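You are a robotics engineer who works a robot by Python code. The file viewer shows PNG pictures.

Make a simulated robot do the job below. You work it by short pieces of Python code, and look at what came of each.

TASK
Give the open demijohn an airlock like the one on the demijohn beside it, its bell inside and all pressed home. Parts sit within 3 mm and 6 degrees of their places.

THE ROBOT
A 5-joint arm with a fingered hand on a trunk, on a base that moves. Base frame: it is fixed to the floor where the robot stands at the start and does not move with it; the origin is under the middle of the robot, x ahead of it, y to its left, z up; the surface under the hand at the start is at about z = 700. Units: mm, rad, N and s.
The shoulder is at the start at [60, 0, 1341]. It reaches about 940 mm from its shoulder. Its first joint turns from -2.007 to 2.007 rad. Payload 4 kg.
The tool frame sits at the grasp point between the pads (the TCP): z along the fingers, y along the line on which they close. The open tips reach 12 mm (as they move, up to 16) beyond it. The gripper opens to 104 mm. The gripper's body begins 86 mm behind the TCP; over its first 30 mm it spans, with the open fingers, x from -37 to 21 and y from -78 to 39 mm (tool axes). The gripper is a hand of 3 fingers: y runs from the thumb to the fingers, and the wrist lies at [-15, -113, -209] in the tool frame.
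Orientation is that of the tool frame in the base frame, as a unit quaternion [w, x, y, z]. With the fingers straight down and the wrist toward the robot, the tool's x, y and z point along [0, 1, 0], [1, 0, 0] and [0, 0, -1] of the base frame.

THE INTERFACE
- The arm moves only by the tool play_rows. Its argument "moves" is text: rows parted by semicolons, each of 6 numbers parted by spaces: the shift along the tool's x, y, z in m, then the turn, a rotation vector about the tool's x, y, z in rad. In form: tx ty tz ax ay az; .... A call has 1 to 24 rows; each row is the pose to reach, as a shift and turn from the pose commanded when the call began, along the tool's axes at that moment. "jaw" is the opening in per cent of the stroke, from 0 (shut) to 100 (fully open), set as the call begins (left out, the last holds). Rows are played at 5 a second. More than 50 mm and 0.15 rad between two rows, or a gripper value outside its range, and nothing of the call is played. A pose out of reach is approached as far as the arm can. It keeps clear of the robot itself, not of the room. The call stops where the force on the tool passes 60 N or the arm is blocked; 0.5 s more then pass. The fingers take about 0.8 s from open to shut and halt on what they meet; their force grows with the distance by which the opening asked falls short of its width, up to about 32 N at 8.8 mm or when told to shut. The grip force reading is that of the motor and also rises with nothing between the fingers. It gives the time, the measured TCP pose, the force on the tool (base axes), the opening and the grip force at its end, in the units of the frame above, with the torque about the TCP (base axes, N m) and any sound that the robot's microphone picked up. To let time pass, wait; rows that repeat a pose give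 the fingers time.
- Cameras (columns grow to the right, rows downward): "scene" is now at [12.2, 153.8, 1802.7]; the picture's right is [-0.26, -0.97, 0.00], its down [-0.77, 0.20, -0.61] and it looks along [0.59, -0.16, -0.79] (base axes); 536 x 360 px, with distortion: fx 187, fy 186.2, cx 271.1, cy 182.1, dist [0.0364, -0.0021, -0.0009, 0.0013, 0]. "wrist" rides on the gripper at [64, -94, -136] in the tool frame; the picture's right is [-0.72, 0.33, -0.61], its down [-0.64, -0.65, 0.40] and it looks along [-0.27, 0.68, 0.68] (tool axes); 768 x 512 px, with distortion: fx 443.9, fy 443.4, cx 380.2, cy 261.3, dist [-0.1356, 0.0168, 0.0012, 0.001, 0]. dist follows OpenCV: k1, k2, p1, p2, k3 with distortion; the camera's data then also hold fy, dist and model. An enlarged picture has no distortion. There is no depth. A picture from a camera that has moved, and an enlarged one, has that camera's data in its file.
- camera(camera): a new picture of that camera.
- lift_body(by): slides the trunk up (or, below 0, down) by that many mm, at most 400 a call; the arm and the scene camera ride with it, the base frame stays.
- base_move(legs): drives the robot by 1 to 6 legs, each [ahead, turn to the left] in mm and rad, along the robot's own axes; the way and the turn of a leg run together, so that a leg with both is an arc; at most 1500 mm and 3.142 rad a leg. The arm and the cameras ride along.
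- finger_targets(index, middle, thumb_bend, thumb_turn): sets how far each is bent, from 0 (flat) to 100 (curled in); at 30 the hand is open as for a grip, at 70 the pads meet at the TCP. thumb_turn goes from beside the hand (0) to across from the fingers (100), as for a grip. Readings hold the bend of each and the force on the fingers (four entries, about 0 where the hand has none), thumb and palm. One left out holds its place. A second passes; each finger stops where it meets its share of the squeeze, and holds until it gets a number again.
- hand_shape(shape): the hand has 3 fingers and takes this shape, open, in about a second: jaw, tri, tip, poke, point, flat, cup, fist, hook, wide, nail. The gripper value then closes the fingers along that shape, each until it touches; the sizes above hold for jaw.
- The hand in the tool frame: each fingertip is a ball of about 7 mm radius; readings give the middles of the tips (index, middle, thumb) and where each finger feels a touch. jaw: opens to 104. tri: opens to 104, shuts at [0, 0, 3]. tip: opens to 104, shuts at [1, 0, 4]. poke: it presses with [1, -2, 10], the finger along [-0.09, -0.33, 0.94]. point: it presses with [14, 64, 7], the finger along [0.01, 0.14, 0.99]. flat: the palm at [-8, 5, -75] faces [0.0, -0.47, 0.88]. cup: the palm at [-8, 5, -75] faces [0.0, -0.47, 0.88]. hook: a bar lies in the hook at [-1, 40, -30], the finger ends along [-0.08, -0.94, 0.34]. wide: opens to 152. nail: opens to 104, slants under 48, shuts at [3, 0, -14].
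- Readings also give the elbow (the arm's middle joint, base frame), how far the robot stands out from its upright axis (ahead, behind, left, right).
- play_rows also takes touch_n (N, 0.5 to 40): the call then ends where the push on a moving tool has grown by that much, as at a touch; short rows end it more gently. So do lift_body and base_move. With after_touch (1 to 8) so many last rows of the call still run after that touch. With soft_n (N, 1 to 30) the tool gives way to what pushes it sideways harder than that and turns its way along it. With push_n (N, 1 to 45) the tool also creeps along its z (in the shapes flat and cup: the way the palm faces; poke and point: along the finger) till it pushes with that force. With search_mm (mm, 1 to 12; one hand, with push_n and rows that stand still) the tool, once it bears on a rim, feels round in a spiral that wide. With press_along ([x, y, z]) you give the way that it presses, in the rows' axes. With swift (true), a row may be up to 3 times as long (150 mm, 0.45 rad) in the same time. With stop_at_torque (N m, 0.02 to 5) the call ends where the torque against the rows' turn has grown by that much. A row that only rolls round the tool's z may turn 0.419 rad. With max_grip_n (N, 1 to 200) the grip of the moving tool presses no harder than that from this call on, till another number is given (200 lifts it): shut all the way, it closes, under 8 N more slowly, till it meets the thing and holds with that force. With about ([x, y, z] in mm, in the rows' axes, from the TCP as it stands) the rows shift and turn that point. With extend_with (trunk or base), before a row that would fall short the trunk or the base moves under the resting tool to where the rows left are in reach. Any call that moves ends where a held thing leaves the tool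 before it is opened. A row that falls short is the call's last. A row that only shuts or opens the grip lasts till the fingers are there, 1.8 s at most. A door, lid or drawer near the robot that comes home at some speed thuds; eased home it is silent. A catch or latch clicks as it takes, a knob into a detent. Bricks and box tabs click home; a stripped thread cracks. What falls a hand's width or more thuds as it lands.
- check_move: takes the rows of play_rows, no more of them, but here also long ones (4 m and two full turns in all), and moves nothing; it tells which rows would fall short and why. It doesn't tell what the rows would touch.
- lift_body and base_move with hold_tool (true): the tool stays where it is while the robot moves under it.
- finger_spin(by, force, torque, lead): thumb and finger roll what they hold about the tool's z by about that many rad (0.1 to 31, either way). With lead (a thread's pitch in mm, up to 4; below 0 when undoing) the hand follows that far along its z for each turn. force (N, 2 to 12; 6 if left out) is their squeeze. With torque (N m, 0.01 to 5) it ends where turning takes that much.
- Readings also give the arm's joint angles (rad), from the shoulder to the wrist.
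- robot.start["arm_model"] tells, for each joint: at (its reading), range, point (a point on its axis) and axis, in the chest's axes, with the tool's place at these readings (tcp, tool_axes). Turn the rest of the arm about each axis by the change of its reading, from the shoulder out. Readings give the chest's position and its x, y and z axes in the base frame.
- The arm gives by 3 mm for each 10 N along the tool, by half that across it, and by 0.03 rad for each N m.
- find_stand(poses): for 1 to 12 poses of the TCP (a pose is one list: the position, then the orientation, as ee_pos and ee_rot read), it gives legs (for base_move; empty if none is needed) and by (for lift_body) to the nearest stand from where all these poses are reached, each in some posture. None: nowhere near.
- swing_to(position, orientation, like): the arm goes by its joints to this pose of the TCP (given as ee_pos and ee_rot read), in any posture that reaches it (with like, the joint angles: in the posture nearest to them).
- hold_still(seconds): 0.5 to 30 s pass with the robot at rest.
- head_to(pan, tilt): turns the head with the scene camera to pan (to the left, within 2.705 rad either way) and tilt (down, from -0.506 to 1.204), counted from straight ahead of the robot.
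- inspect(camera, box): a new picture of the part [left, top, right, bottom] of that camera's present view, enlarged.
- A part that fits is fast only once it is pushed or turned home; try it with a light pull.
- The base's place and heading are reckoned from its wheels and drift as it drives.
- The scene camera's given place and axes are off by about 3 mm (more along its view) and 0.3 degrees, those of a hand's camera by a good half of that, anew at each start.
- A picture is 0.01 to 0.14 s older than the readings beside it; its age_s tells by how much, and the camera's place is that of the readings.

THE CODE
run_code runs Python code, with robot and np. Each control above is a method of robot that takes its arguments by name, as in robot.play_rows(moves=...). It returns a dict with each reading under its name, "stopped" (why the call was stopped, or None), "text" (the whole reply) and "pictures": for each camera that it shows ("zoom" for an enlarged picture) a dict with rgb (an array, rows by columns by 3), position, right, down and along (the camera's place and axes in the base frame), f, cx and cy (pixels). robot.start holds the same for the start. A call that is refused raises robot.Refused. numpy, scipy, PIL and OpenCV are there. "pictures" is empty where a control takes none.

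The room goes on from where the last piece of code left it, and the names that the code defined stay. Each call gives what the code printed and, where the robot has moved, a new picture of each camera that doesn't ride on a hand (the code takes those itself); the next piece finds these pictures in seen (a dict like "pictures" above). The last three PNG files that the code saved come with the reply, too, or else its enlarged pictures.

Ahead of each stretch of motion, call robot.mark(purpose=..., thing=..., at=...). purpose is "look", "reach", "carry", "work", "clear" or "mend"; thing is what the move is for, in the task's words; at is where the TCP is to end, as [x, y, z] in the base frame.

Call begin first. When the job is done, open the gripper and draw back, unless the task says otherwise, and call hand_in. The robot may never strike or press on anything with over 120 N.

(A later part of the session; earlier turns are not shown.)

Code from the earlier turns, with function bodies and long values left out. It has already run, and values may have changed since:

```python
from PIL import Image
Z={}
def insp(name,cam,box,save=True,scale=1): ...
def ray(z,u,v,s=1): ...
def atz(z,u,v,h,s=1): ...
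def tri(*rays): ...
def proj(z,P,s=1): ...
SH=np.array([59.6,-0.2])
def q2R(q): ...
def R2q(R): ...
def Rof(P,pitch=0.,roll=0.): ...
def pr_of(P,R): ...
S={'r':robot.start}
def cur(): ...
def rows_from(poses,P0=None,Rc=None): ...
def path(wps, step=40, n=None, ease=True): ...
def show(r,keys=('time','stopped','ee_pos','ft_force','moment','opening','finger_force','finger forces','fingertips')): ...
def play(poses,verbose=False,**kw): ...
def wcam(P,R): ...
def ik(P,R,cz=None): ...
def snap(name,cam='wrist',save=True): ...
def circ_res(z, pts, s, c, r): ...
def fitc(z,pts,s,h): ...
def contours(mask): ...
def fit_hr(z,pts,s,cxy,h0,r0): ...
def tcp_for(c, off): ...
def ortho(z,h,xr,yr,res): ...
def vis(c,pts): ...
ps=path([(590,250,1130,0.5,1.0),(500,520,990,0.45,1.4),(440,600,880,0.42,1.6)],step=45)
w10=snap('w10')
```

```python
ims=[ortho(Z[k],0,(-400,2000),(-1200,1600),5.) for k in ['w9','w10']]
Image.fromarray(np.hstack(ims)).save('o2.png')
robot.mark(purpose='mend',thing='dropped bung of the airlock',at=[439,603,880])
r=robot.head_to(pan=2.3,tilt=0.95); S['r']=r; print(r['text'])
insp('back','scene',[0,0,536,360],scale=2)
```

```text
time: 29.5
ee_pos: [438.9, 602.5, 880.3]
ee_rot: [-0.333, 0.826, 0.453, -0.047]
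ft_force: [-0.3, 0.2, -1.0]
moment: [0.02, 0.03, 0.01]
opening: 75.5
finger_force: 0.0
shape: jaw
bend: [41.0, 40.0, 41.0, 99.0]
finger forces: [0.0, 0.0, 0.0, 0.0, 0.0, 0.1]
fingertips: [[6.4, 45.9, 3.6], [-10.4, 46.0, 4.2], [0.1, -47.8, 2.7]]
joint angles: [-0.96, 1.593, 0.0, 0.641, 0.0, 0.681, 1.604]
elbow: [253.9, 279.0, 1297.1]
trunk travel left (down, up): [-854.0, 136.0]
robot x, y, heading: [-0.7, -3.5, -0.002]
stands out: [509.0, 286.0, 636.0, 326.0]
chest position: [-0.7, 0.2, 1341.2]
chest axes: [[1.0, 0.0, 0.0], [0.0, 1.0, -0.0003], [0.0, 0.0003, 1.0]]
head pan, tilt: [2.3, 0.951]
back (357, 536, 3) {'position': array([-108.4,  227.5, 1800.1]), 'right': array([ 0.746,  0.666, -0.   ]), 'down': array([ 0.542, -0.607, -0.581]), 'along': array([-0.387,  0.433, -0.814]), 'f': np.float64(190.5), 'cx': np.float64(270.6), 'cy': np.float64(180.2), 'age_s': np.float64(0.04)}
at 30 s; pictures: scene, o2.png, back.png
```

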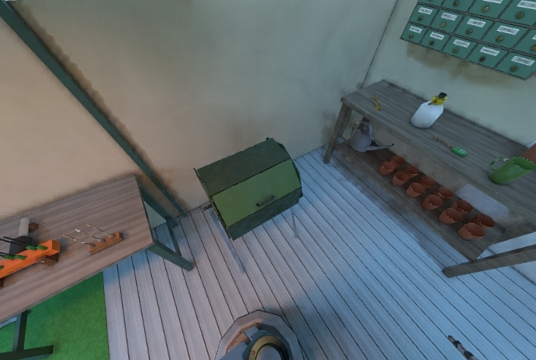

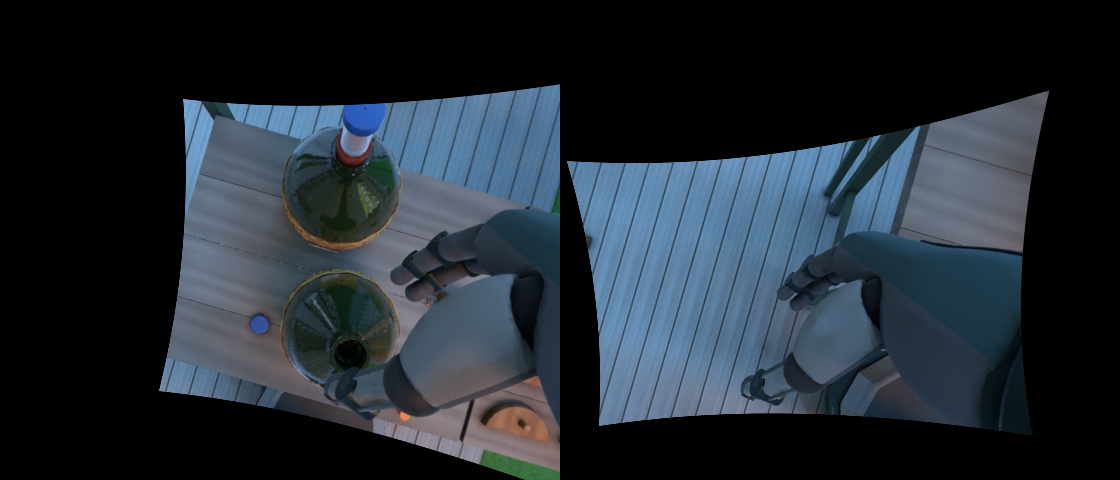

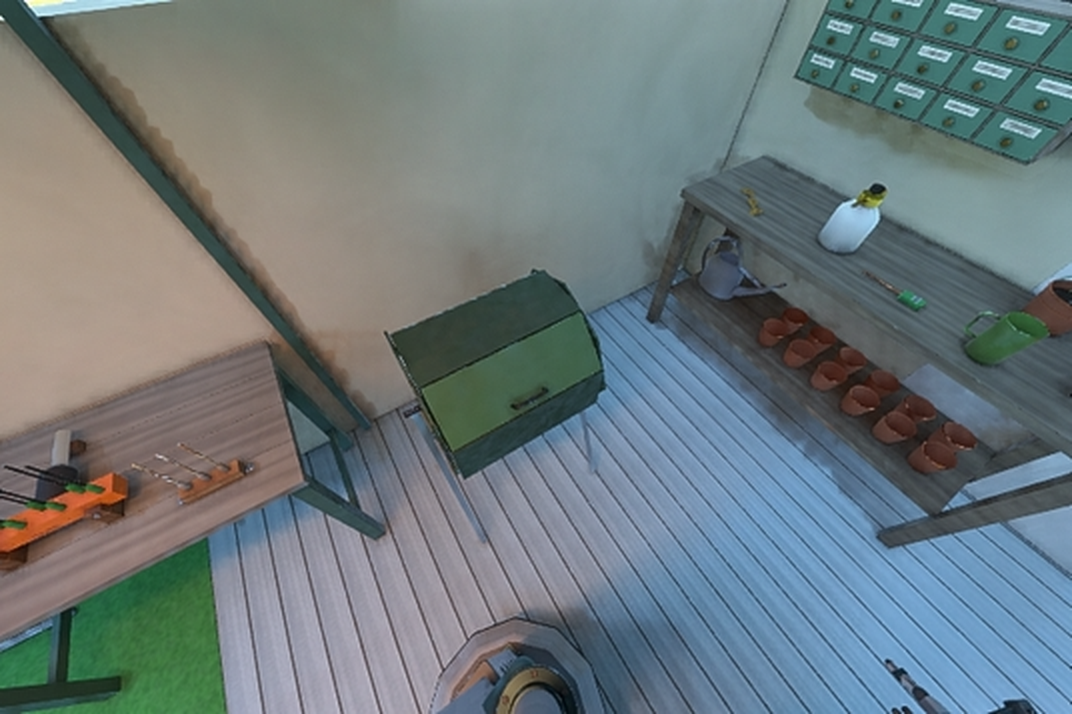

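```python
b=Z['back']
for n,uv,h in [('bench leg',(380,537),0),('drum foot1',(485,542),0),('drum foot2',(593,472),0),('shelf leg1',(885,545),0),('shelf leg2',(653,321),0),('bench corner',(306,485),720),('drum c1',(465,476),550),('drum c2',(606,390),550),('base back',(520,618),200)]:
    print(n,atz(b,*uv,h,2))
print('door shutter',atz(Z['q1'],420,303,0,2),'shelf leg',atz(Z['q1'],315,595,0,2))
print('table far leg',atz(Z['g3'],440,330,0,1.5),'post',atz(Z['g3'],418,250,0,1.5))
print('chair feet',atz(Z['f1'],287,72,0,2),atz(Z['f1'],503,103,0,2),'white table leg',atz(Z['f1'],742,50,0,2))
print('base',[atz(Z['g2'],*uv,100,1.5) for uv in [(195,490),(195,760),(600,180)]])
print('carriage',[atz(Z['e2'],*uv,1170,2) for uv in [(390,380),(430,710),(900,147)]])
```

```text
bench leg [-861.77    10.655    0.   ]
drum foot1 [-505.38   302.314    0.   ]
drum foot2 [-343.937  860.354    0.   ]
shelf leg1 [ 790.419 1444.458    0.   ]
shelf leg2 [-648.938 1879.445    0.   ]
bench corner [-831.817   36.935  720.   ]
drum c1 [-580.267  373.394  550.   ]
drum c2 [-428.716  954.358  550.   ]
base back [-192.949  208.18   200.   ]
door shutter [1559.352 1369.579    0.   ] shelf leg [ 774.283 1460.733   -0.   ]
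table far leg [931.692 234.31    0.   ] post [1024.658  263.572    0.   ]
chair feet [1927.48   -83.483    0.   ] [1702.652 -538.308    0.   ] white table leg [ 1726.269 -1140.813    -0.   ]
base [array([ 91.458, 293.35 , 100.   ]), array([-56.488, 288.55 , 100.   ]), array([270.673,  49.691, 100.   ])]
carriage [array([ 135.018,  205.45 , 1170.   ]), array([  32.865,  209.404, 1170.   ]), array([ 166.472,  -13.294, 1170.   ])]
at 30 s; pictures: none, as the robot has not moved
```

```python
robot.mark(purpose='mend',thing='dropped bung of the airlock',at=[50,480,300])
ps=path([(300,480,1090,0,0)],step=45)
print(len(ps),robot.check_move(moves=rows_from(ps))['text'])
r=play(ps)
r=robot.head_to(pan=-0.26,tilt=0.6)
r=robot.base_move(legs=[[-250,0]]); S['r']=r; print(r['text'])
if r['stopped'] is None:
    r=robot.lift_body(by=-400); S['r']=r; show(r)
insp('u1','scene',[130,90,430,290],scale=2)
```

```text
16 every row is in reach
fingertips at the last pose, as now bent (base frame): [[317.0, 523.0, 1085.0], [332.0, 515.0, 1085.0], [278.0, 438.0, 1086.0]]
time=33.1; stopped=None; ee_pos=[299.8, 478.4, 1089.6]; ft_force=[0.3, 0.4, -1.2]; moment=[-0.01, -0.04, -0.04]; opening=75.5; finger_force=0.0; finger forces=[0.0, 0.0, 0.0, 0.0, 0.1, 0.0]; fingertips=[[6.4, 45.9, 3.6], [-10.4, 46.0, 4.2], [0.1, -47.8, 2.7]]
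  tool z [ 0.003  0.005 -1.   ] y [0.473 0.881 0.006] chest z 1341.2
time: 37.8
ee_pos: [51.5, 480.8, 1089.4]
ee_rot: [-0.001, 0.245, 0.969, 0.002]
ft_force: [-0.2, -0.4, -0.4]
moment: [0.02, 0.05, 0.01]
opening: 75.5
finger_force: 0.0
shape: jaw
bend: [41.0, 40.0, 41.0, 99.0]
finger forces: [0.0, 0.0, 0.0, 0.1, 0.1, 0.1]
fingertips: [[6.4, 45.9, 3.6], [-10.4, 46.0, 4.2], [0.1, -47.8, 2.7]]
joint angles: [-1.077, 0.613, 0.0, 2.053, 0.0, -0.173, 0.002]
elbow: [-83.5, 200.6, 1596.1]
trunk travel left (down, up): [-854.0, 136.0]
robot x, y, heading: [-250.0, 0.4, 0.001]
stands out: [354.0, 286.0, 542.0, 326.0]
chest position: [-247.1, 2.2, 1339.9]
chest axes: [[1.0, -0.0005, -0.0016], [0.0005, 1.0, -0.0002], [0.0016, 0.0002, 1.0]]
head pan, tilt: [-0.258, 0.602]
time=43.2; stopped=None; ee_pos=[51.1, 479.9, 690.4]; ft_force=[-0.5, 0.0, 0.1]; moment=[0.01, 0.0, 0.0]; opening=75.5; finger_force=0.1; finger forces=[0.0, 0.1, 0.0, 0.1, 0.1, 0.0]; fingertips=[[6.4, 45.9, 3.6], [-10.4, 46.0, 4.2], [0.1, -47.8, 2.7]]
  tool z [ 0.001  0.004 -1.   ] y [0.475 0.88  0.004] chest z 941.1
u1 (357, 536, 3) {'position': array([-224.4,  151.7, 1429.1]), 'right': array([-0.256, -0.967,  0.   ]), 'down': array([-0.547,  0.145, -0.824]), 'along': array([ 0.797, -0.211, -0.566]), 'f': np.float64(336.0), 'cx': np.float64(253.6), 'cy': np.float64(164.5), 'age_s': np.float64(0.024)}
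at 43 s; pictures: scene, u1.png
```

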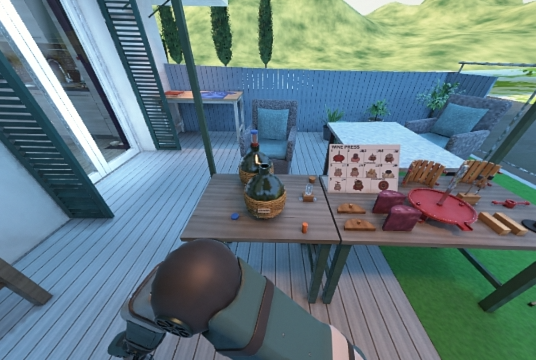

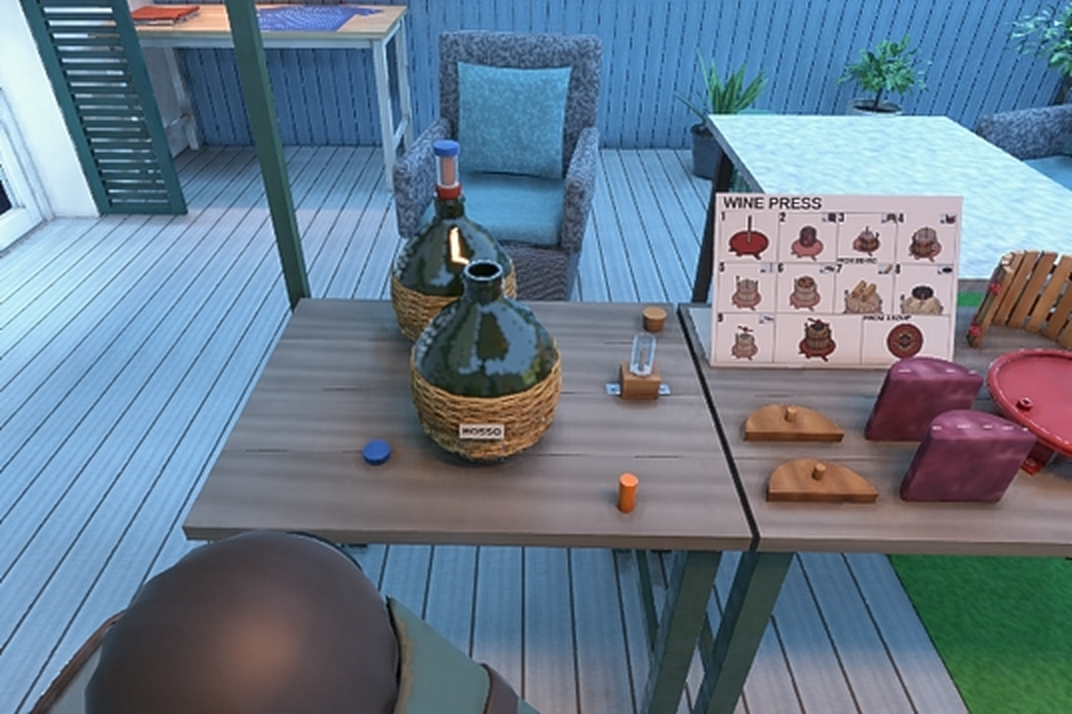

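```python
def upd():
    global SH
    r=S['r']; SH=(np.array(r['chest position'])+60*np.array(r['chest axes'][0]))[:2]
upd()
r=play(path([(-120,540,690)],step=45)); upd()
r=robot.lift_body(by=-400); S['r']=r; show(r); upd()
insp('u2','scene',[130,130,430,330],scale=2)
```

```text
time=45.0; stopped=None; ee_pos=[-118.9, 540.5, 691.1]; ft_force=[0.3, 0.5, 0.1]; moment=[0.02, 0.0, 0.02]; opening=75.5; finger_force=0.2; finger forces=[0.1, 0.1, 0.0, 0.0, 0.1, 0.1]; fingertips=[[6.4, 45.9, 3.6], [-10.4, 46.0, 4.2], [0.1, -47.8, 2.7]]
  tool z [-0.002  0.    -1.   ] y [ 0.161  0.987 -0.   ] chest z 941.1
time=50.3; stopped=None; ee_pos=[-120.4, 539.6, 291.2]; ft_force=[0.6, -0.2, 0.5]; moment=[0.03, 0.02, -0.02]; opening=75.5; finger_force=0.0; finger forces=[0.0, 0.0, 0.0, 0.0, 0.0, 0.0]; fingertips=[[6.4, 45.9, 3.6], [-10.4, 46.0, 4.2], [0.1, -47.8, 2.7]]
  tool z [-0.004  0.002 -1.   ] y [0.161 0.987 0.002] chest z 541.7
u2 (357, 536, 3) {'position': array([-224.4,  151.5, 1030.3]), 'right': array([-0.256, -0.967,  0.   ]), 'down': array([-0.547,  0.145, -0.825]), 'along': array([ 0.797, -0.211, -0.566]), 'f': np.float64(337.8), 'cx': np.float64(253.6), 'cy': np.float64(94.0), 'age_s': np.float64(0.024)}
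at 50 s; pictures: scene, u2.png
```

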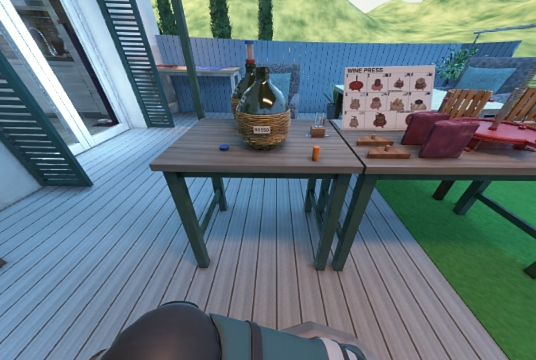

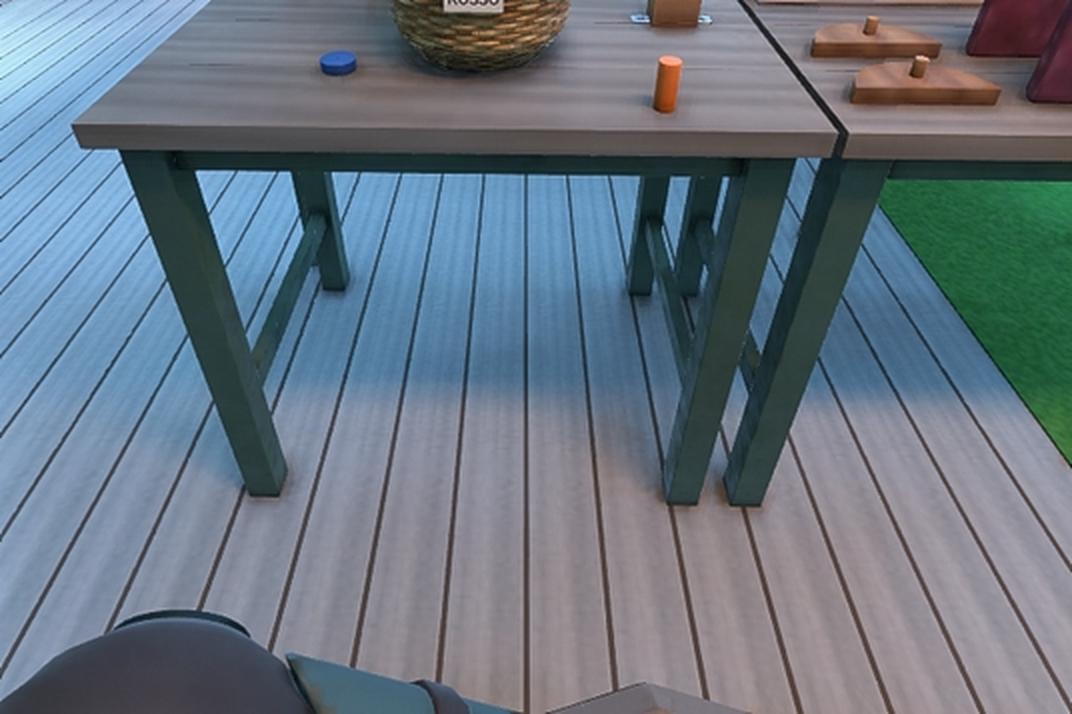

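```python
from scipy import ndimage as ndi
def redblobs(z,minpx=6):
    a=z['rgb'].astype(float); r_,g_,b_=a[...,0],a[...,1],a[...,2]
    m=(r_>1.55*g_)&(r_>1.35*b_)&(r_>45)&(np.abs(g_-b_)<0.22*r_)
    lab,n=ndi.label(m); out=[]
    for i,sl in enumerate(ndi.find_objects(lab)):
        mm=lab==i+1
        if mm.sum()>=minpx:
            v,u=ndi.center_of_mass(mm); out.append((u,v,int(mm.sum()),a[mm].mean(0).round()))
    return out
def scan(cam='scene',nx=5,ny=5,tag='t'):
    W,H=(536,360) if cam=='scene' else (768,512)
    crops=[];tiles=[]
    for j in range(ny):
        for i in range(nx):
            box=[int(i*W/nx),int(j*H/ny),int((i+1)*W/nx),int((j+1)*H/ny)]
            z=robot.inspect(camera=cam,box=box)['pictures']['zoom']; tiles.append(z); Z['%s%d%d'%(tag,j,i)]=z
            for u,v,n,c in redblobs(z):
                o,d=ray(z,u,v)
                if d[2]>-0.02: continue
                Pf=atz(z,u,v,20); dist=np.linalg.norm(Pf-o); size=np.sqrt(n)*(Pf-o)@z['along']/z['f']
                if 8<size<90:
                    print(len(crops),(j,i),round(u),round(v),n,c,'floor',Pf.round(),'size',round(size))
                    crops.append(np.array(Image.fromarray(z['rgb']).crop((int(u)-50,int(v)-50,int(u)+50,int(v)+50)).resize((150,150))))
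    if crops:
        while len(crops)%8: crops.append(np.zeros((150,150,3),np.uint8))
        Image.fromarray(np.vstack([np.hstack(crops[k:k+8]) for k in range(0,len(crops),8)])).save('crops.png')
    return tiles
tiles=scan()
Image.fromarray(np.vstack([np.hstack([t['rgb'] for t in tiles[j*5:j*5+3]]) for j in (1,2,3)])).save('mos.png')
```

```text
0 (0, 4) 43 349 11 [73. 45. 42.] floor [  8405. -10352.     20.] size 34
1 (0, 4) 42 355 17 [74. 45. 44.] floor [ 7945. -9811.    20.] size 40
2 (1, 0) 524 246 96 [56. 31. 36.] floor [3614. 1954.   20.] size 34
3 (1, 1) 26 255 114 [72. 40. 48.] floor [3599. 1946.   20.] size 37
4 (1, 2) 514 315 417 [85. 52. 38.] floor [ 2209. -1194.    20.] size 61
5 (1, 2) 497 322 43 [70. 42. 27.] floor [ 2173. -1121.    20.] size 19
6 (1, 3) 531 21 13 [71. 42. 38.] floor [  8391. -10339.     20.] size 37
7 (1, 3) 531 27 16 [72. 43. 41.] floor [ 7944. -9826.    20.] size 39
8 (1, 3) 286 57 47 [115.  61.  68.] floor [ 6700. -5950.    20.] size 54
9 (1, 3) 390 63 107 [90. 48. 48.] floor [ 6240. -6501.    20.] size 79
10 (1, 3) 368 65 86 [150.  91.  92.] floor [ 6161. -6229.    20.] size 70
11 (1, 3) 279 66 47 [112.  59.  66.] floor [ 6306. -5560.    20.] size 51
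12 (1, 3) 388 74 126 [79. 45. 45.] floor [ 5762. -6029.    20.] size 80
13 (1, 3) 507 75 66 [150.  93.  95.] floor [ 5529. -6834.    20.] size 58
14 (1, 3) 462 70 6 [69. 42. 46.] floor [ 5791. -6718.    20.] size 18
15 (1, 3) 464 76 12 [67. 40. 43.] floor [ 5567. -6493.    20.] size 24
16 (1, 3) 487 83 172 [93. 53. 54.] floor [ 5276. -6380.    20.] size 89
17 (1, 3) 470 90 6 [158. 100. 103.] floor [ 5049. -6000.    20.] size 16
18 (1, 3) 283 136 40 [130.  70.  62.] floor [ 4145. -3817.    20.] size 33
19 (1, 3) 275 143 34 [126.  67.  64.] floor [ 4007. -3654.    20.] size 30
20 (1, 3) 161 145 13 [148.  73.  75.] floor [ 4119. -3070.    20.] size 18
21 (1, 3) 194 155 29 [126.  68.  71.] floor [ 3868. -3081.    20.] size 26
22 (1, 3) 370 158 18 [155.  79.  74.] floor [ 3600. -3859.    20.] size 20
23 (1, 3) 261 170 96 [161.  99. 102.] floor [ 3522. -3188.    20.] size 45
24 (1, 3) 298 165 43 [154.  96.  99.] floor [ 3574. -3432.    20.] size 31
25 (1, 3) 386 163 18 [156.  81.  74.] floor [ 3499. -3857.    20.] size 20
26 (1, 3) 479 162 26 [125.  66.  73.] floor [ 3402. -4297.    20.] size 24
27 (1, 3) 158 166 44 [163. 101. 103.] floor [ 3720. -2784.    20.] size 31
28 (1, 3) 196 165 29 [157.  97.  99.] floor [ 3691. -2969.    20.] size 25
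29 (1, 3) 290 173 37 [151.  96.  98.] floor [ 3443. -3276.    20.] size 28
30 (1, 3) 189 173 24 [151.  96.  97.] floor [ 3559. -2835.    20.] size 22
31 (1, 3) 166 176 30 [156.  97.  99.] floor [ 3545. -2707.    20.] size 25
32 (1, 3) 277 177 9 [119.  76.  79.] floor [ 3397. -3171.    20.] size 13
33 (1, 3) 389 189 7 [150.  96.  99.] floor [ 3101. -3494.    20.] size 11
34 (1, 3) 214 201 16 [79. 44. 50.] floor [ 3122. -2645.    20.] size 16
35 (1, 3) 300 206 181 [92. 45. 48.] floor [ 2958. -2924.    20.] size 54
36 (1, 3) 174 220 88 [96. 48. 52.] floor [ 2917. -2312.    20.] size 36
37 (1, 3) 25 235 60 [108.  68.  46.] floor [ 2889. -1663.    20.] size 29
38 (1, 3) 300 235 187 [79. 42. 42.] floor [ 2625. -2642.    20.] size 50
39 (1, 3) 21 252 22 [76. 48. 34.] floor [ 2711. -1555.    20.] size 16
40 (1, 3) 156 257 35 [160.  98.  99.] floor [ 2537. -1980.    20.] size 20
41 (1, 3) 190 256 35 [145.  90.  90.] floor [ 2516. -2099.    20.] size 21
42 (1, 3) 183 263 13 [139.  88.  87.] floor [ 2454. -2029.    20.] size 12
43 (1, 3) 163 265 31 [141.  87.  88.] floor [ 2449. -1947.    20.] size 19
44 (1, 3) 11 309 200 [89. 55. 41.] floor [ 2208. -1258.    20.] size 43
45 (1, 3) 272 319 37 [126.  78.  53.] floor [ 1940. -1967.    20.] size 18
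46 (1, 3) 12 317 116 [76. 47. 32.] floor [ 2146. -1232.    20.] size 32
47 (1, 3) 528 345 389 [75. 37. 50.] floor [ 1589. -2512.    20.] size 55
48 (1, 3) 515 346 17 [53. 28. 38.] floor [ 1594. -2472.    20.] size 11
49 (1, 4) 32 10 6 [68. 40. 38.] floor [  8354. -10279.     20.] size 25
50 (1, 4) 33 16 10 [70. 42. 41.] floor [ 7934. -9806.    20.] size 31
51 (1, 4) 9 64 49 [155.  96. 100.] floor [ 5549. -6856.    20.] size 49
52 (1, 4) 2 71 37 [134.  82.  87.] floor [ 5300. -6517.    20.] size 41
53 (1, 4) 118 100 14 [96. 60. 43.] floor [ 4265. -6213.    20.] size 22
54 (1, 4) 280 104 19 [104.  66.  45.] floor [ 3943. -7003.    20.] size 25
55 (1, 4) 276 112 6 [102.  65.  44.] floor [ 3781. -6730.    20.] size 14
56 (1, 4) 492 122 6 [47. 10.  6.] floor [ 3270. -7496.    20.] size 13
57 (1, 4) 200 126 7 [63. 32. 22.] floor [ 3595. -5915.    20.] size 14
58 (1, 4) 490 130 15 [54. 29. 22.] floor [ 3140. -7234.    20.] size 20
59 (1, 4) 531 129 18 [48. 11.  8.] floor [ 3099. -7464.    20.] size 22
60 (1, 4) 487 130 8 [48. 12.  9.] floor [ 3143. -7218.    20.] size 14
61 (1, 4) 304 140 87 [84. 32. 37.] floor [ 3216. -6063.    20.] size 46
62 (1, 4) 240 133 7 [122.  78.  52.] floor [ 3412. -5927.    20.] size 13
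63 (1, 4) 525 137 9 [49. 12.  9.] floor [ 2989. -7207.    20.] size 15
64 (1, 4) 236 142 6 [121.  78.  52.] floor [ 3274. -5700.    20.] size 12
65 (1, 4) 248 143 7 [120.  76.  50.] floor [ 3233. -5715.    20.] size 13
66 (1, 4) 318 147 147 [117.  45.  58.] floor [ 3088. -5951.    20.] size 58
67 (1, 4) 125 174 13 [130.  83.  57.] floor [ 2921. -4550.    20.] size 16
68 (1, 4) 145 176 8 [125.  80.  58.] floor [ 2868. -4592.    20.] size 12
69 (1, 4) 141 184 22 [126.  81.  57.] floor [ 2777. -4450.    20.] size 20
70 (1, 4) 124 183 18 [131.  84.  57.] floor [ 2805. -4396.    20.] size 18
71 (1, 4) 119 187 8 [128.  82.  56.] floor [ 2764. -4317.    20.] size 12
72 (1, 4) 133 191 7 [66. 41. 28.] floor [ 2696. -4305.    20.] size 11
73 (1, 4) 114 194 27 [128.  82.  56.] floor [ 2684. -4190.    20.] size 21
74 (1, 4) 137 192 9 [127.  81.  57.] floor [ 2680. -4305.    20.] size 12
75 (1, 4) 228 196 9 [105.  66.  44.] floor [ 2541. -4597.    20.] size 12
76 (1, 4) 100 198 11 [70. 40. 39.] floor [ 2648. -4074.    20.] size 13
77 (1, 4) 116 202 11 [129.  78.  81.] floor [ 2583. -4074.    20.] size 13
78 (1, 4) 219 212 6 [90. 56. 38.] floor [ 2373. -4313.    20.] size 9
79 (1, 4) 434 212 6 [58. 34. 25.] floor [ 2172. -5113.    20.] size 9
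80 (1, 4) 471 212 6 [48. 16. 14.] floor [ 2129. -5237.    20.] size 9
81 (1, 4) 428 213 8 [55. 19. 12.] floor [ 2166. -5073.    20.] size 11
82 (1, 4) 430 216 14 [55. 30. 23.] floor [ 2135. -5029.    20.] size 14
83 (1, 4) 466 220 21 [48. 14. 10.] floor [ 2065. -5090.    20.] size 17
84 (1, 4) 505 221 7 [81. 51. 35.] floor [ 2022. -5220.    20.] size 10
85 (1, 4) 201 222 61 [102.  63.  51.] floor [ 2300. -4121.    20.] size 29
86 (1, 4) 254 224 13 [84. 37. 43.] floor [ 2231. -4281.    20.] size 13
87 (1, 4) 221 249 10 [130.  72.  94.] floor [ 2042. -3852.    20.] size 11
88 (1, 4) 413 249 14 [98. 61. 57.] floor [ 1869. -4476.    20.] size 13
89 (2, 2) 510 17 196 [241. 147. 113.] floor [ 1822. -1005.    20.] size 37
90 (2, 2) 515 73 23 [154.  87.  60.] floor [1526. -872.   20.] size 11
91 (2, 3) 300 5 923 [82. 47. 31.] floor [ 1677. -1848.    20.] size 82
92 (2, 3) 452 2 597 [64. 29. 34.] floor [ 1586. -2259.    20.] size 66
93 (2, 3) 200 6 11 [79. 45. 28.] floor [ 1739. -1581.    20.] size 9
94 (2, 3) 191 8 18 [75. 44. 28.] floor [ 1737. -1553.    20.] size 11
95 (2, 3) 207 8 10 [62. 34. 21.] floor [ 1726. -1593.    20.] size 8
96 (2, 3) 2 16 21 [245. 150. 116.] floor [ 1815. -1034.    20.] size 12
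97 (2, 3) 335 25 128 [112.  69.  47.] floor [ 1543. -1841.    20.] size 29
98 (2, 3) 326 39 25 [151.  96.  68.] floor [ 1482. -1760.    20.] size 13
99 (2, 3) 349 52 61 [122.  76.  53.] floor [ 1403. -1759.    20.] size 19
100 (2, 3) 415 53 105 [112.  70.  48.] floor [ 1358. -1911.    20.] size 25
101 (2, 3) 375 52 14 [120.  76.  53.] floor [ 1388. -1819.    20.] size 9
102 (2, 4) 396 22 44 [53. 30. 36.] floor [ 1174. -3222.    20.] size 17
103 (2, 4) 309 28 19 [49. 29. 35.] floor [ 1203. -2966.    20.] size 11
104 (2, 4) 326 29 21 [54. 32. 38.] floor [ 1190. -3001.    20.] size 11
105 (2, 4) 495 38 162 [66. 24. 30.] floor [ 1044. -3338.    20.] size 31
at 50 s; pictures: mos.png
```

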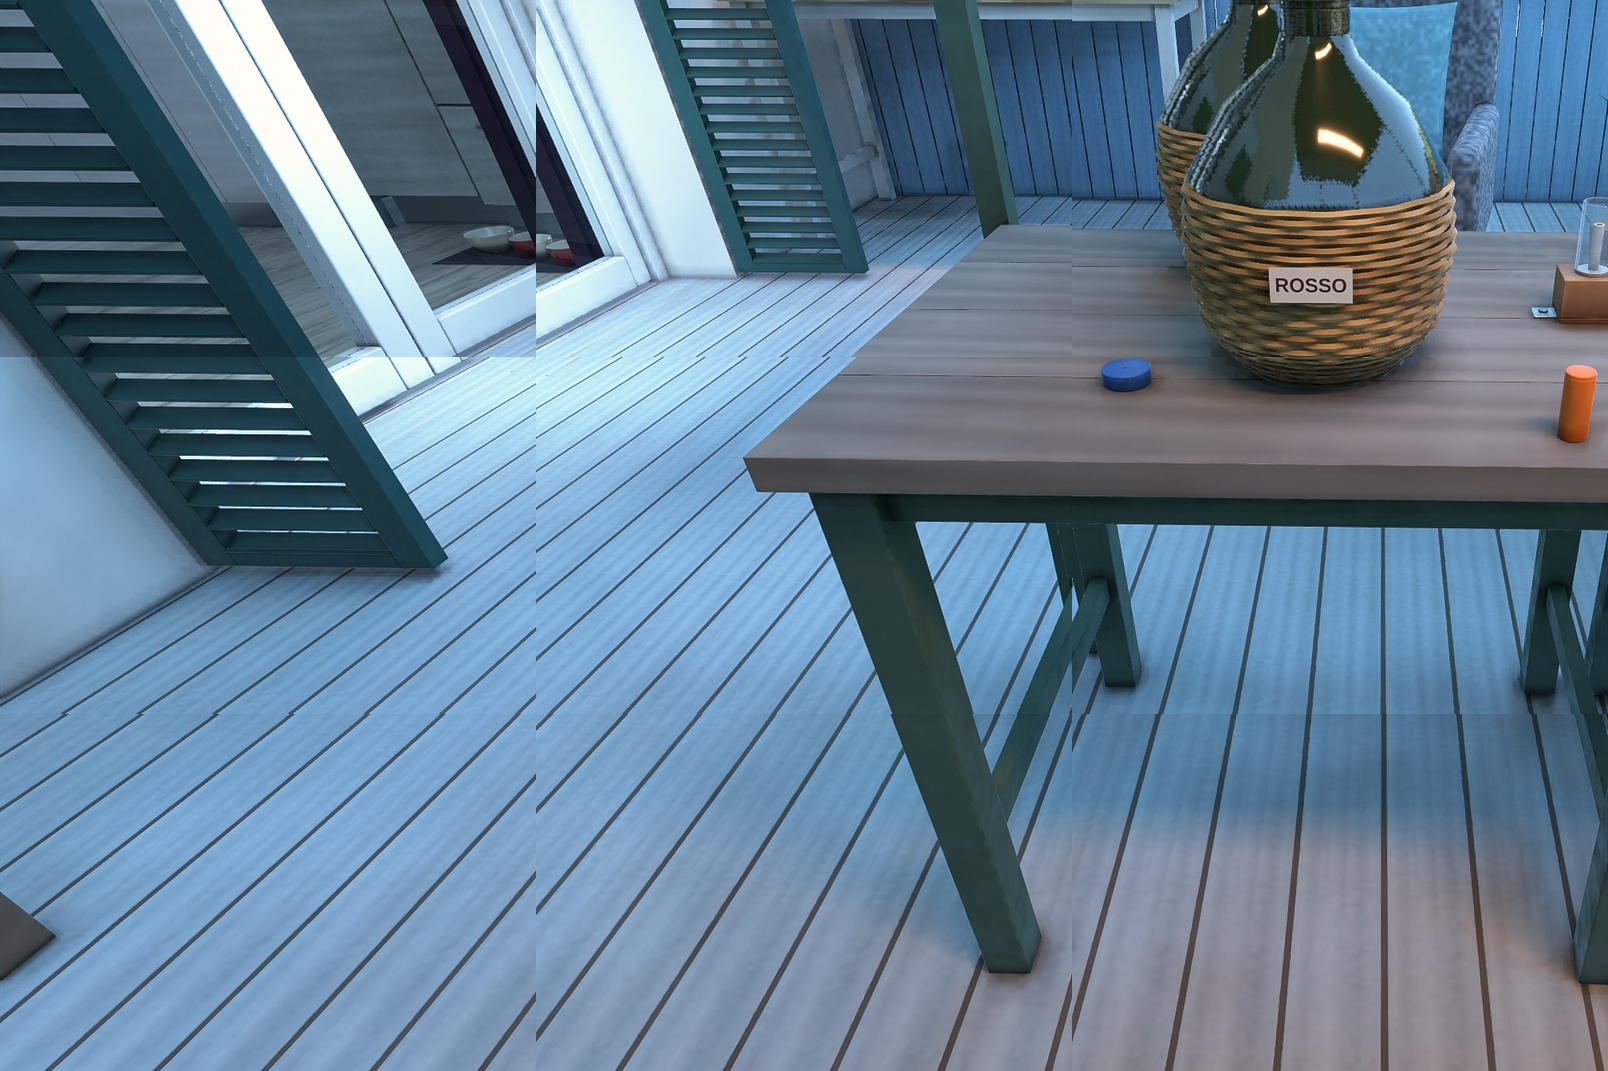

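```python
w11=snap('w11')
r=robot.head_to(pan=1.35,tilt=0.4); S['r']=r
insp('l1','scene',[0,60,536,360],scale=2.5)
```

```text
l1 (357, 536, 3) {'position': array([-289.2,  264.5, 1048.5]), 'right': array([ 0.975, -0.223,  0.   ]), 'down': array([-0.087, -0.381, -0.92 ]), 'along': array([ 0.205,  0.897, -0.391]), 'f': np.float64(198.2), 'cx': np.float64(271.9), 'cy': np.float64(169.5), 'age_s': np.float64(0.034)}
at 52 s; pictures: scene, w11.png, l1.png
```

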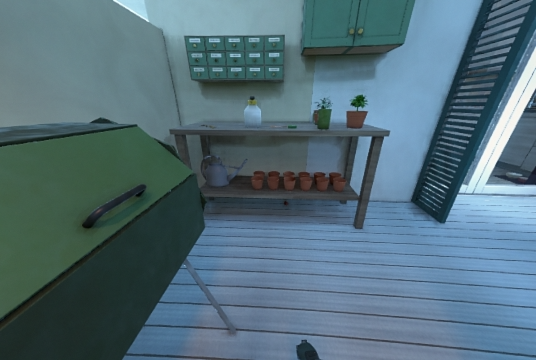

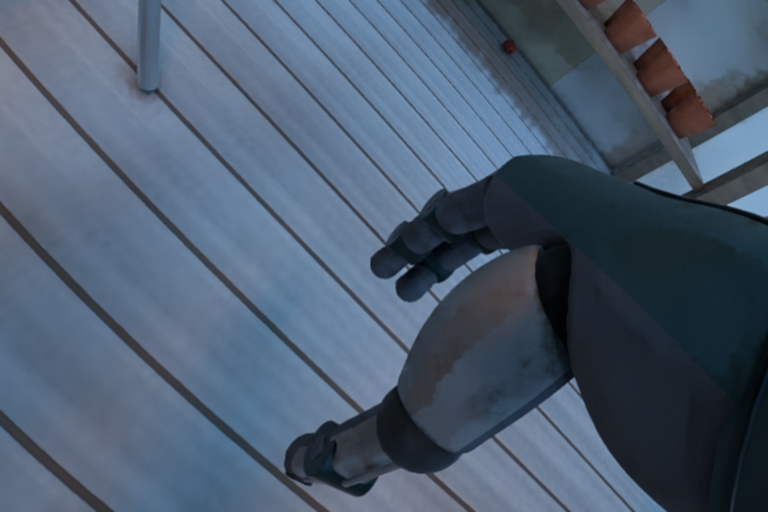

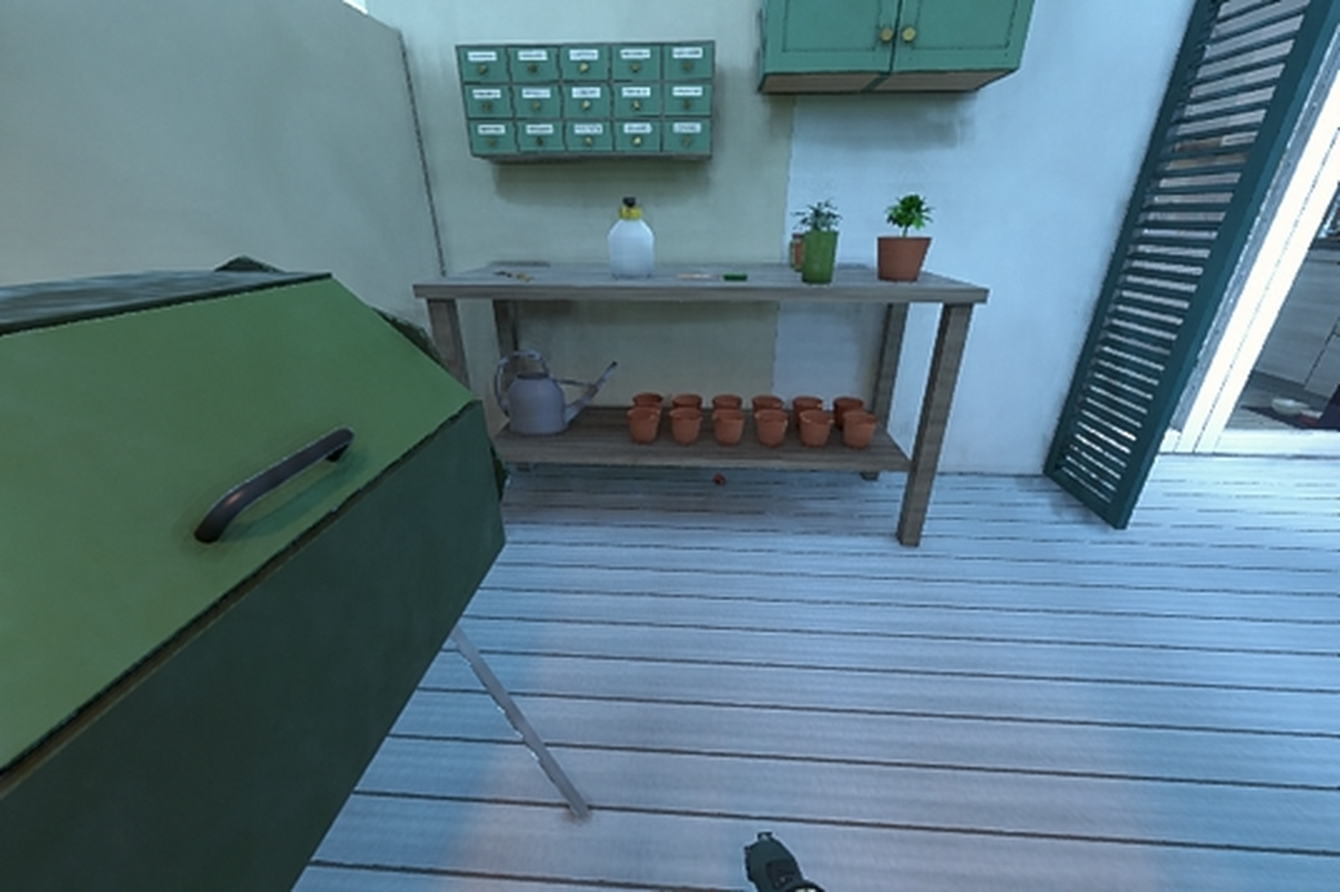

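```python
insp('sh1','scene',[190,150,390,240],scale=2.5)
insp('sh2','scene',[265,180,310,215],scale=2)
insp('sh3','wrist',[400,0,730,220],scale=1.5)
```

```text
sh1 (357, 536, 3) {'position': array([-289.2,  264.5, 1048.5]), 'right': array([ 0.975, -0.223,  0.   ]), 'down': array([-0.087, -0.381, -0.92 ]), 'along': array([ 0.205,  0.897, -0.391]), 'f': np.float64(507.0), 'cx': np.float64(218.7), 'cy': np.float64(143.6), 'age_s': np.float64(0.034)}
sh2 (357, 536, 3) {'position': array([-289.2,  264.5, 1048.5]), 'right': array([ 0.975, -0.223,  0.   ]), 'down': array([-0.087, -0.381, -0.92 ]), 'along': array([ 0.205,  0.897, -0.391]), 'f': np.float64(1902.6), 'cx': np.float64(101.3), 'cy': np.float64(21.6), 'age_s': np.float64(0.034)}
sh3 (512, 768, 3) {'position': array([-195.9,  457.5,  425.9]), 'right': array([0.763, 0.205, 0.612]), 'down': array([ 0.527, -0.746, -0.407]), 'along': array([ 0.373,  0.633, -0.678]), 'f': np.float64(848.2), 'cx': np.float64(-28.5), 'cy': np.float64(591.0), 'age_s': np.float64(0.045)}
at 52 s; pictures: sh1.png, sh2.png, sh3.png
```

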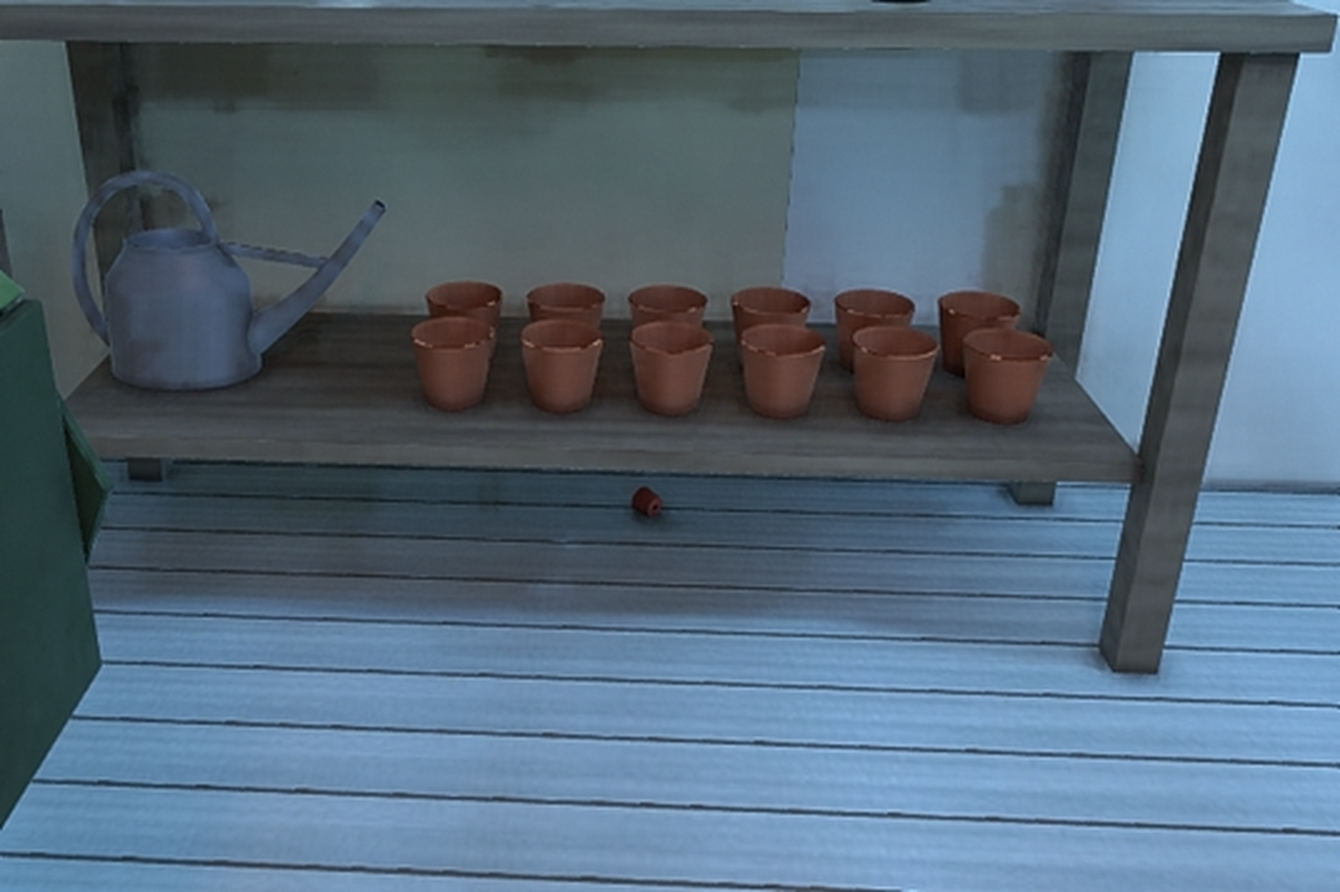

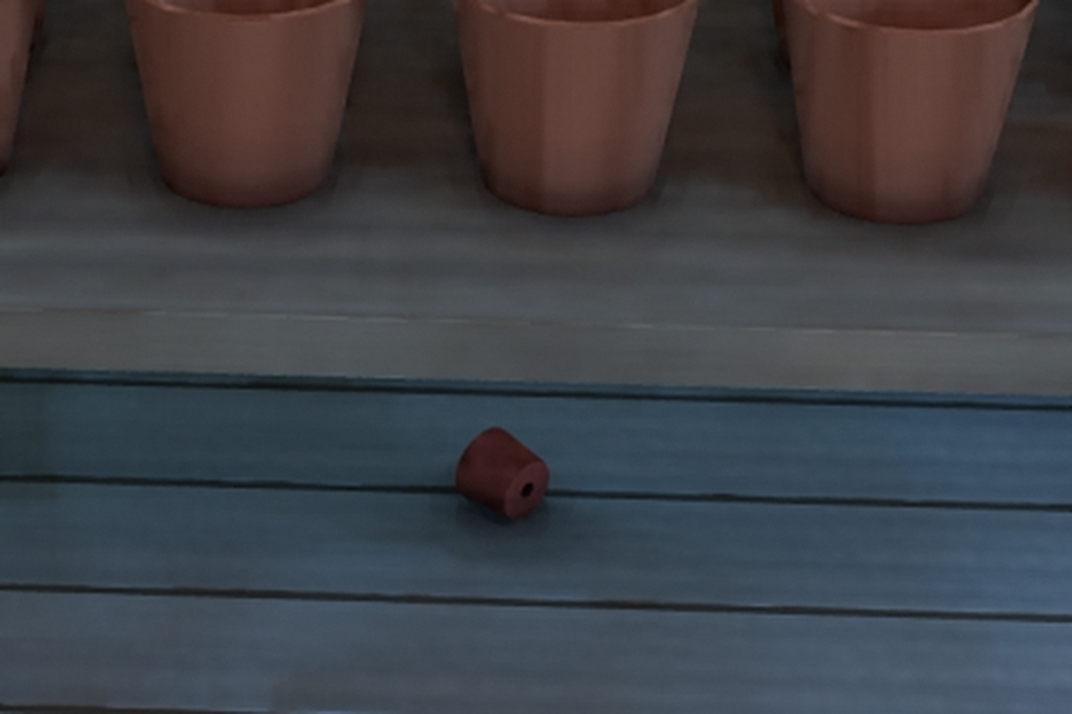

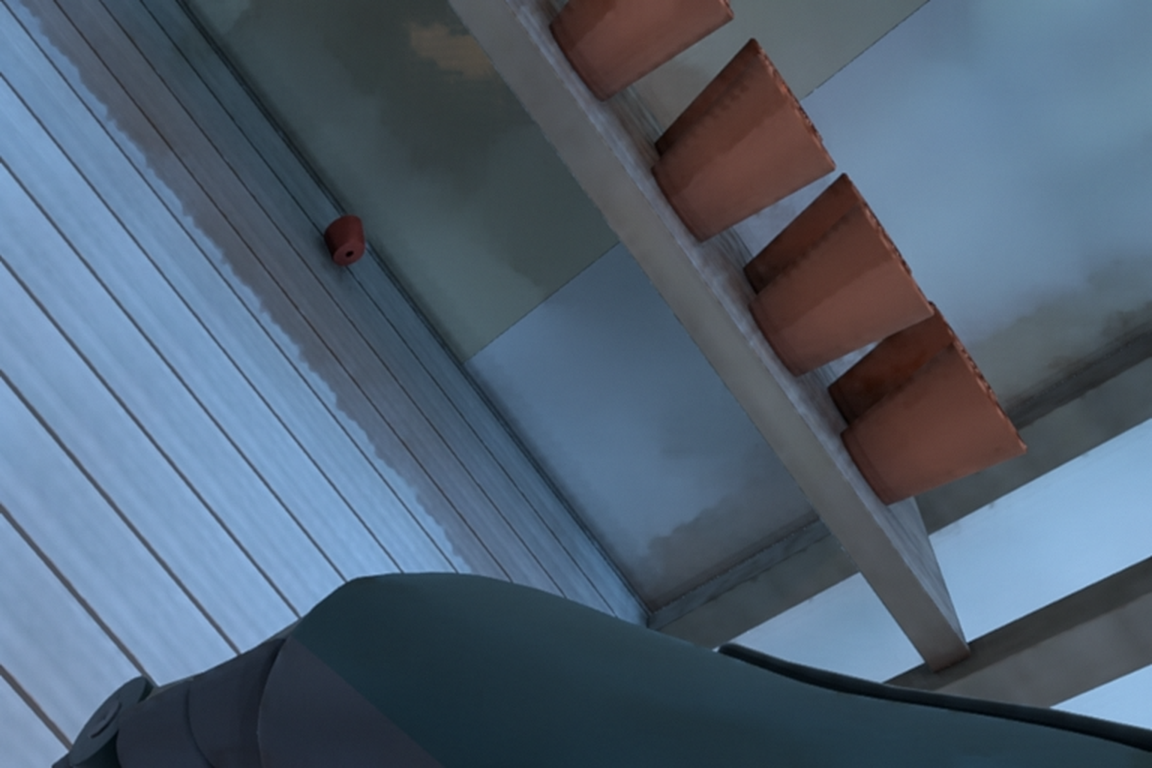

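```python
ang=-0.262
U=np.array([np.cos(ang),np.sin(ang),0]);V=np.array([-np.sin(ang),np.cos(ang),0])
def uvz(P): return np.array([P@U,P@V,P[2]])
s1,s2,s3=Z['sh1'],Z['sh2'],Z['sh3']
print('bung',tri(ray(s2,502,473,2),ray(s3,344,238,1.5)),atz(s2,502,473,20,2),uvz(atz(s2,502,473,20,2)))
print('narrow end',tri(ray(s2,527,490,2),ray(s3,350,254,1.5)),atz(s2,527,490,18,2))
for n,uv in [('leg fr',(1136,673)),('leg fr2',(1101,650)),('leg br',(1035,505)),('leg bl',(146,482)),('wall',(1300,492)),('wall2',(1100,484))]:
    print(n,uvz(atz(s1,*uv,0,2.5)))
print('board corner bottom',[uvz(tri(ray(s1,1140,483,2.5),ray(s3,932,670,1.5))[0])],tri(ray(s1,1140,483,2.5),ray(s3,932,670,1.5))[1])
print('board corner top',[uvz(tri(ray(s1,1141,459,2.5),ray(s3,969,651,1.5))[0])])
for h in (300,320,340,360):
    print(h,[uvz(atz(s1,*uv,h,2.5)) for uv in [(1130,483),(600,470),(120,457)]],[uvz(atz(s3,*uv,h,1.5)) for uv in [(932,670),(620,245),(450,5)]])
print('wall line wrist',[uvz(atz(s3,*uv,0,1.5)) for uv in [(468,360),(650,615),(190,10)]])
```

```text
bung (array([ 283.381, 2009.885,   15.628]), [5.668610680168362, 5.66861068016831]) [ 275.449 2003.795   20.   ] [-252.959 2006.758   20.   ]
narrow end (array([ 293.454, 1989.672,   14.778]), [7.604873708777197, 7.604873708777181]) [ 284.311 1986.279   18.   ]
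leg fr [ 386.455 1605.762    0.   ]
leg fr2 [ 358.286 1655.863    0.   ]
leg br [ 394.594 2059.033    0.   ]
leg bl [-1111.865  2082.151     0.   ]
wall [ 858.525 2121.041    0.   ]
wall2 [ 529.264 2136.882    0.   ]
board corner bottom [array([ 358.646, 1633.604,  270.413])] [4.698995255651318, 4.6989952556512415]
board corner top [array([ 360.78 , 1644.34 ,  298.604])]
300 [array([ 316.083, 1581.116,  300.   ]), array([-334.866, 1590.505,  300.   ]), array([-948.41 , 1602.688,  300.   ])] [array([ 233.135, 1391.625,  300.   ]), array([-145.516, 1379.588,  300.   ]), array([-327.846, 1393.638,  300.   ])]
320 [array([ 298.343, 1543.693,  320.   ]), array([-335.212, 1552.831,  320.   ]), array([-932.363, 1564.688,  320.   ])] [array([ 147.218, 1232.693,  320.   ]), array([-171.282, 1222.568,  320.   ]), array([-324.648, 1234.386,  320.   ])]
340 [array([ 280.603, 1506.27 ,  340.   ]), array([-335.559, 1515.158,  340.   ]), array([-916.316, 1526.689,  340.   ])] [array([  61.301, 1073.761,  340.   ]), array([-197.048, 1065.548,  340.   ]), array([-321.45 , 1075.134,  340.   ])]
360 [array([ 262.863, 1468.847,  360.   ]), array([-335.906, 1477.484,  360.   ]), array([-900.268, 1488.69 ,  360.   ])] [array([-24.616, 914.828, 360.   ]), array([-222.814,  908.528,  360.   ]), array([-318.252,  915.882,  360.   ])]
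wall line wrist [array([ -16.994, 2180.943,    0.   ]), array([ 383.771, 2122.893,    0.   ]), array([-549.916, 2154.808,    0.   ])]
at 52 s; pictures: none, as the robot has not moved
```

```python
l1=Z['l1']
for n,a,b_ in [('handle far',(547,392),(345,432)),('handle near',(513,406),(206,536)),('lid far top',(583,314),(330,275)),('lid far low',(601,366),(474,402)),('low far',(606,390),(504,543)),('foot2',(593,472),(583,818))]:
    p,e=tri(ray(Z['back'],*a,2),ray(l1,*b_,2.5)); print(n,uvz(p),np.round(e,1))
print('foot2 wrist',uvz(atz(w11,148,90,0)))
print('top board',[uvz(tri(ray(Z['back'],682,191,2),ray(l1,414,286,2.5))[0])])
z=insp('bz','scene',[279,196,294,207],scale=2)
z=insp('bzw','wrist',[490,33,530,60],scale=1.5)
```

```text
handle far [-602.514  497.126  904.149] [1.1 1.1]
handle near [-627.713  403.577  880.211] [1.9 1.9]
lid far top [-723.663  695.667  990.298] [3.4 3.4]
lid far low [-610.283  703.653  850.954] [5.7 5.7]
low far [-642.305  791.862  589.091] [3.3 3.3]
foot2 [-552.476  739.52     7.299] [1. 1.]
foot2 wrist [-546.159  755.492    0.   ]
top board [array([-1153.399,  1584.991,   862.766])]
bz (357, 536, 3) {'position': array([-289.2,  264.5, 1048.5]), 'right': array([ 0.975, -0.223,  0.   ]), 'down': array([-0.087, -0.381, -0.92 ]), 'along': array([ 0.205,  0.897, -0.391]), 'f': np.float64(3017.0), 'cx': np.float64(19.7), 'cy': np.float64(-135.4), 'age_s': np.float64(0.034)}
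bzw (512, 768, 3) {'position': array([-195.9,  457.5,  425.9]), 'right': array([0.763, 0.205, 0.612]), 'down': array([ 0.527, -0.746, -0.407]), 'along': array([ 0.373,  0.633, -0.678]), 'f': np.float64(5640.6), 'cx': np.float64(-1346.7), 'cy': np.float64(3126.9), 'age_s': np.float64(0.045)}
at 52 s; pictures: bz.png, bzw.png
```

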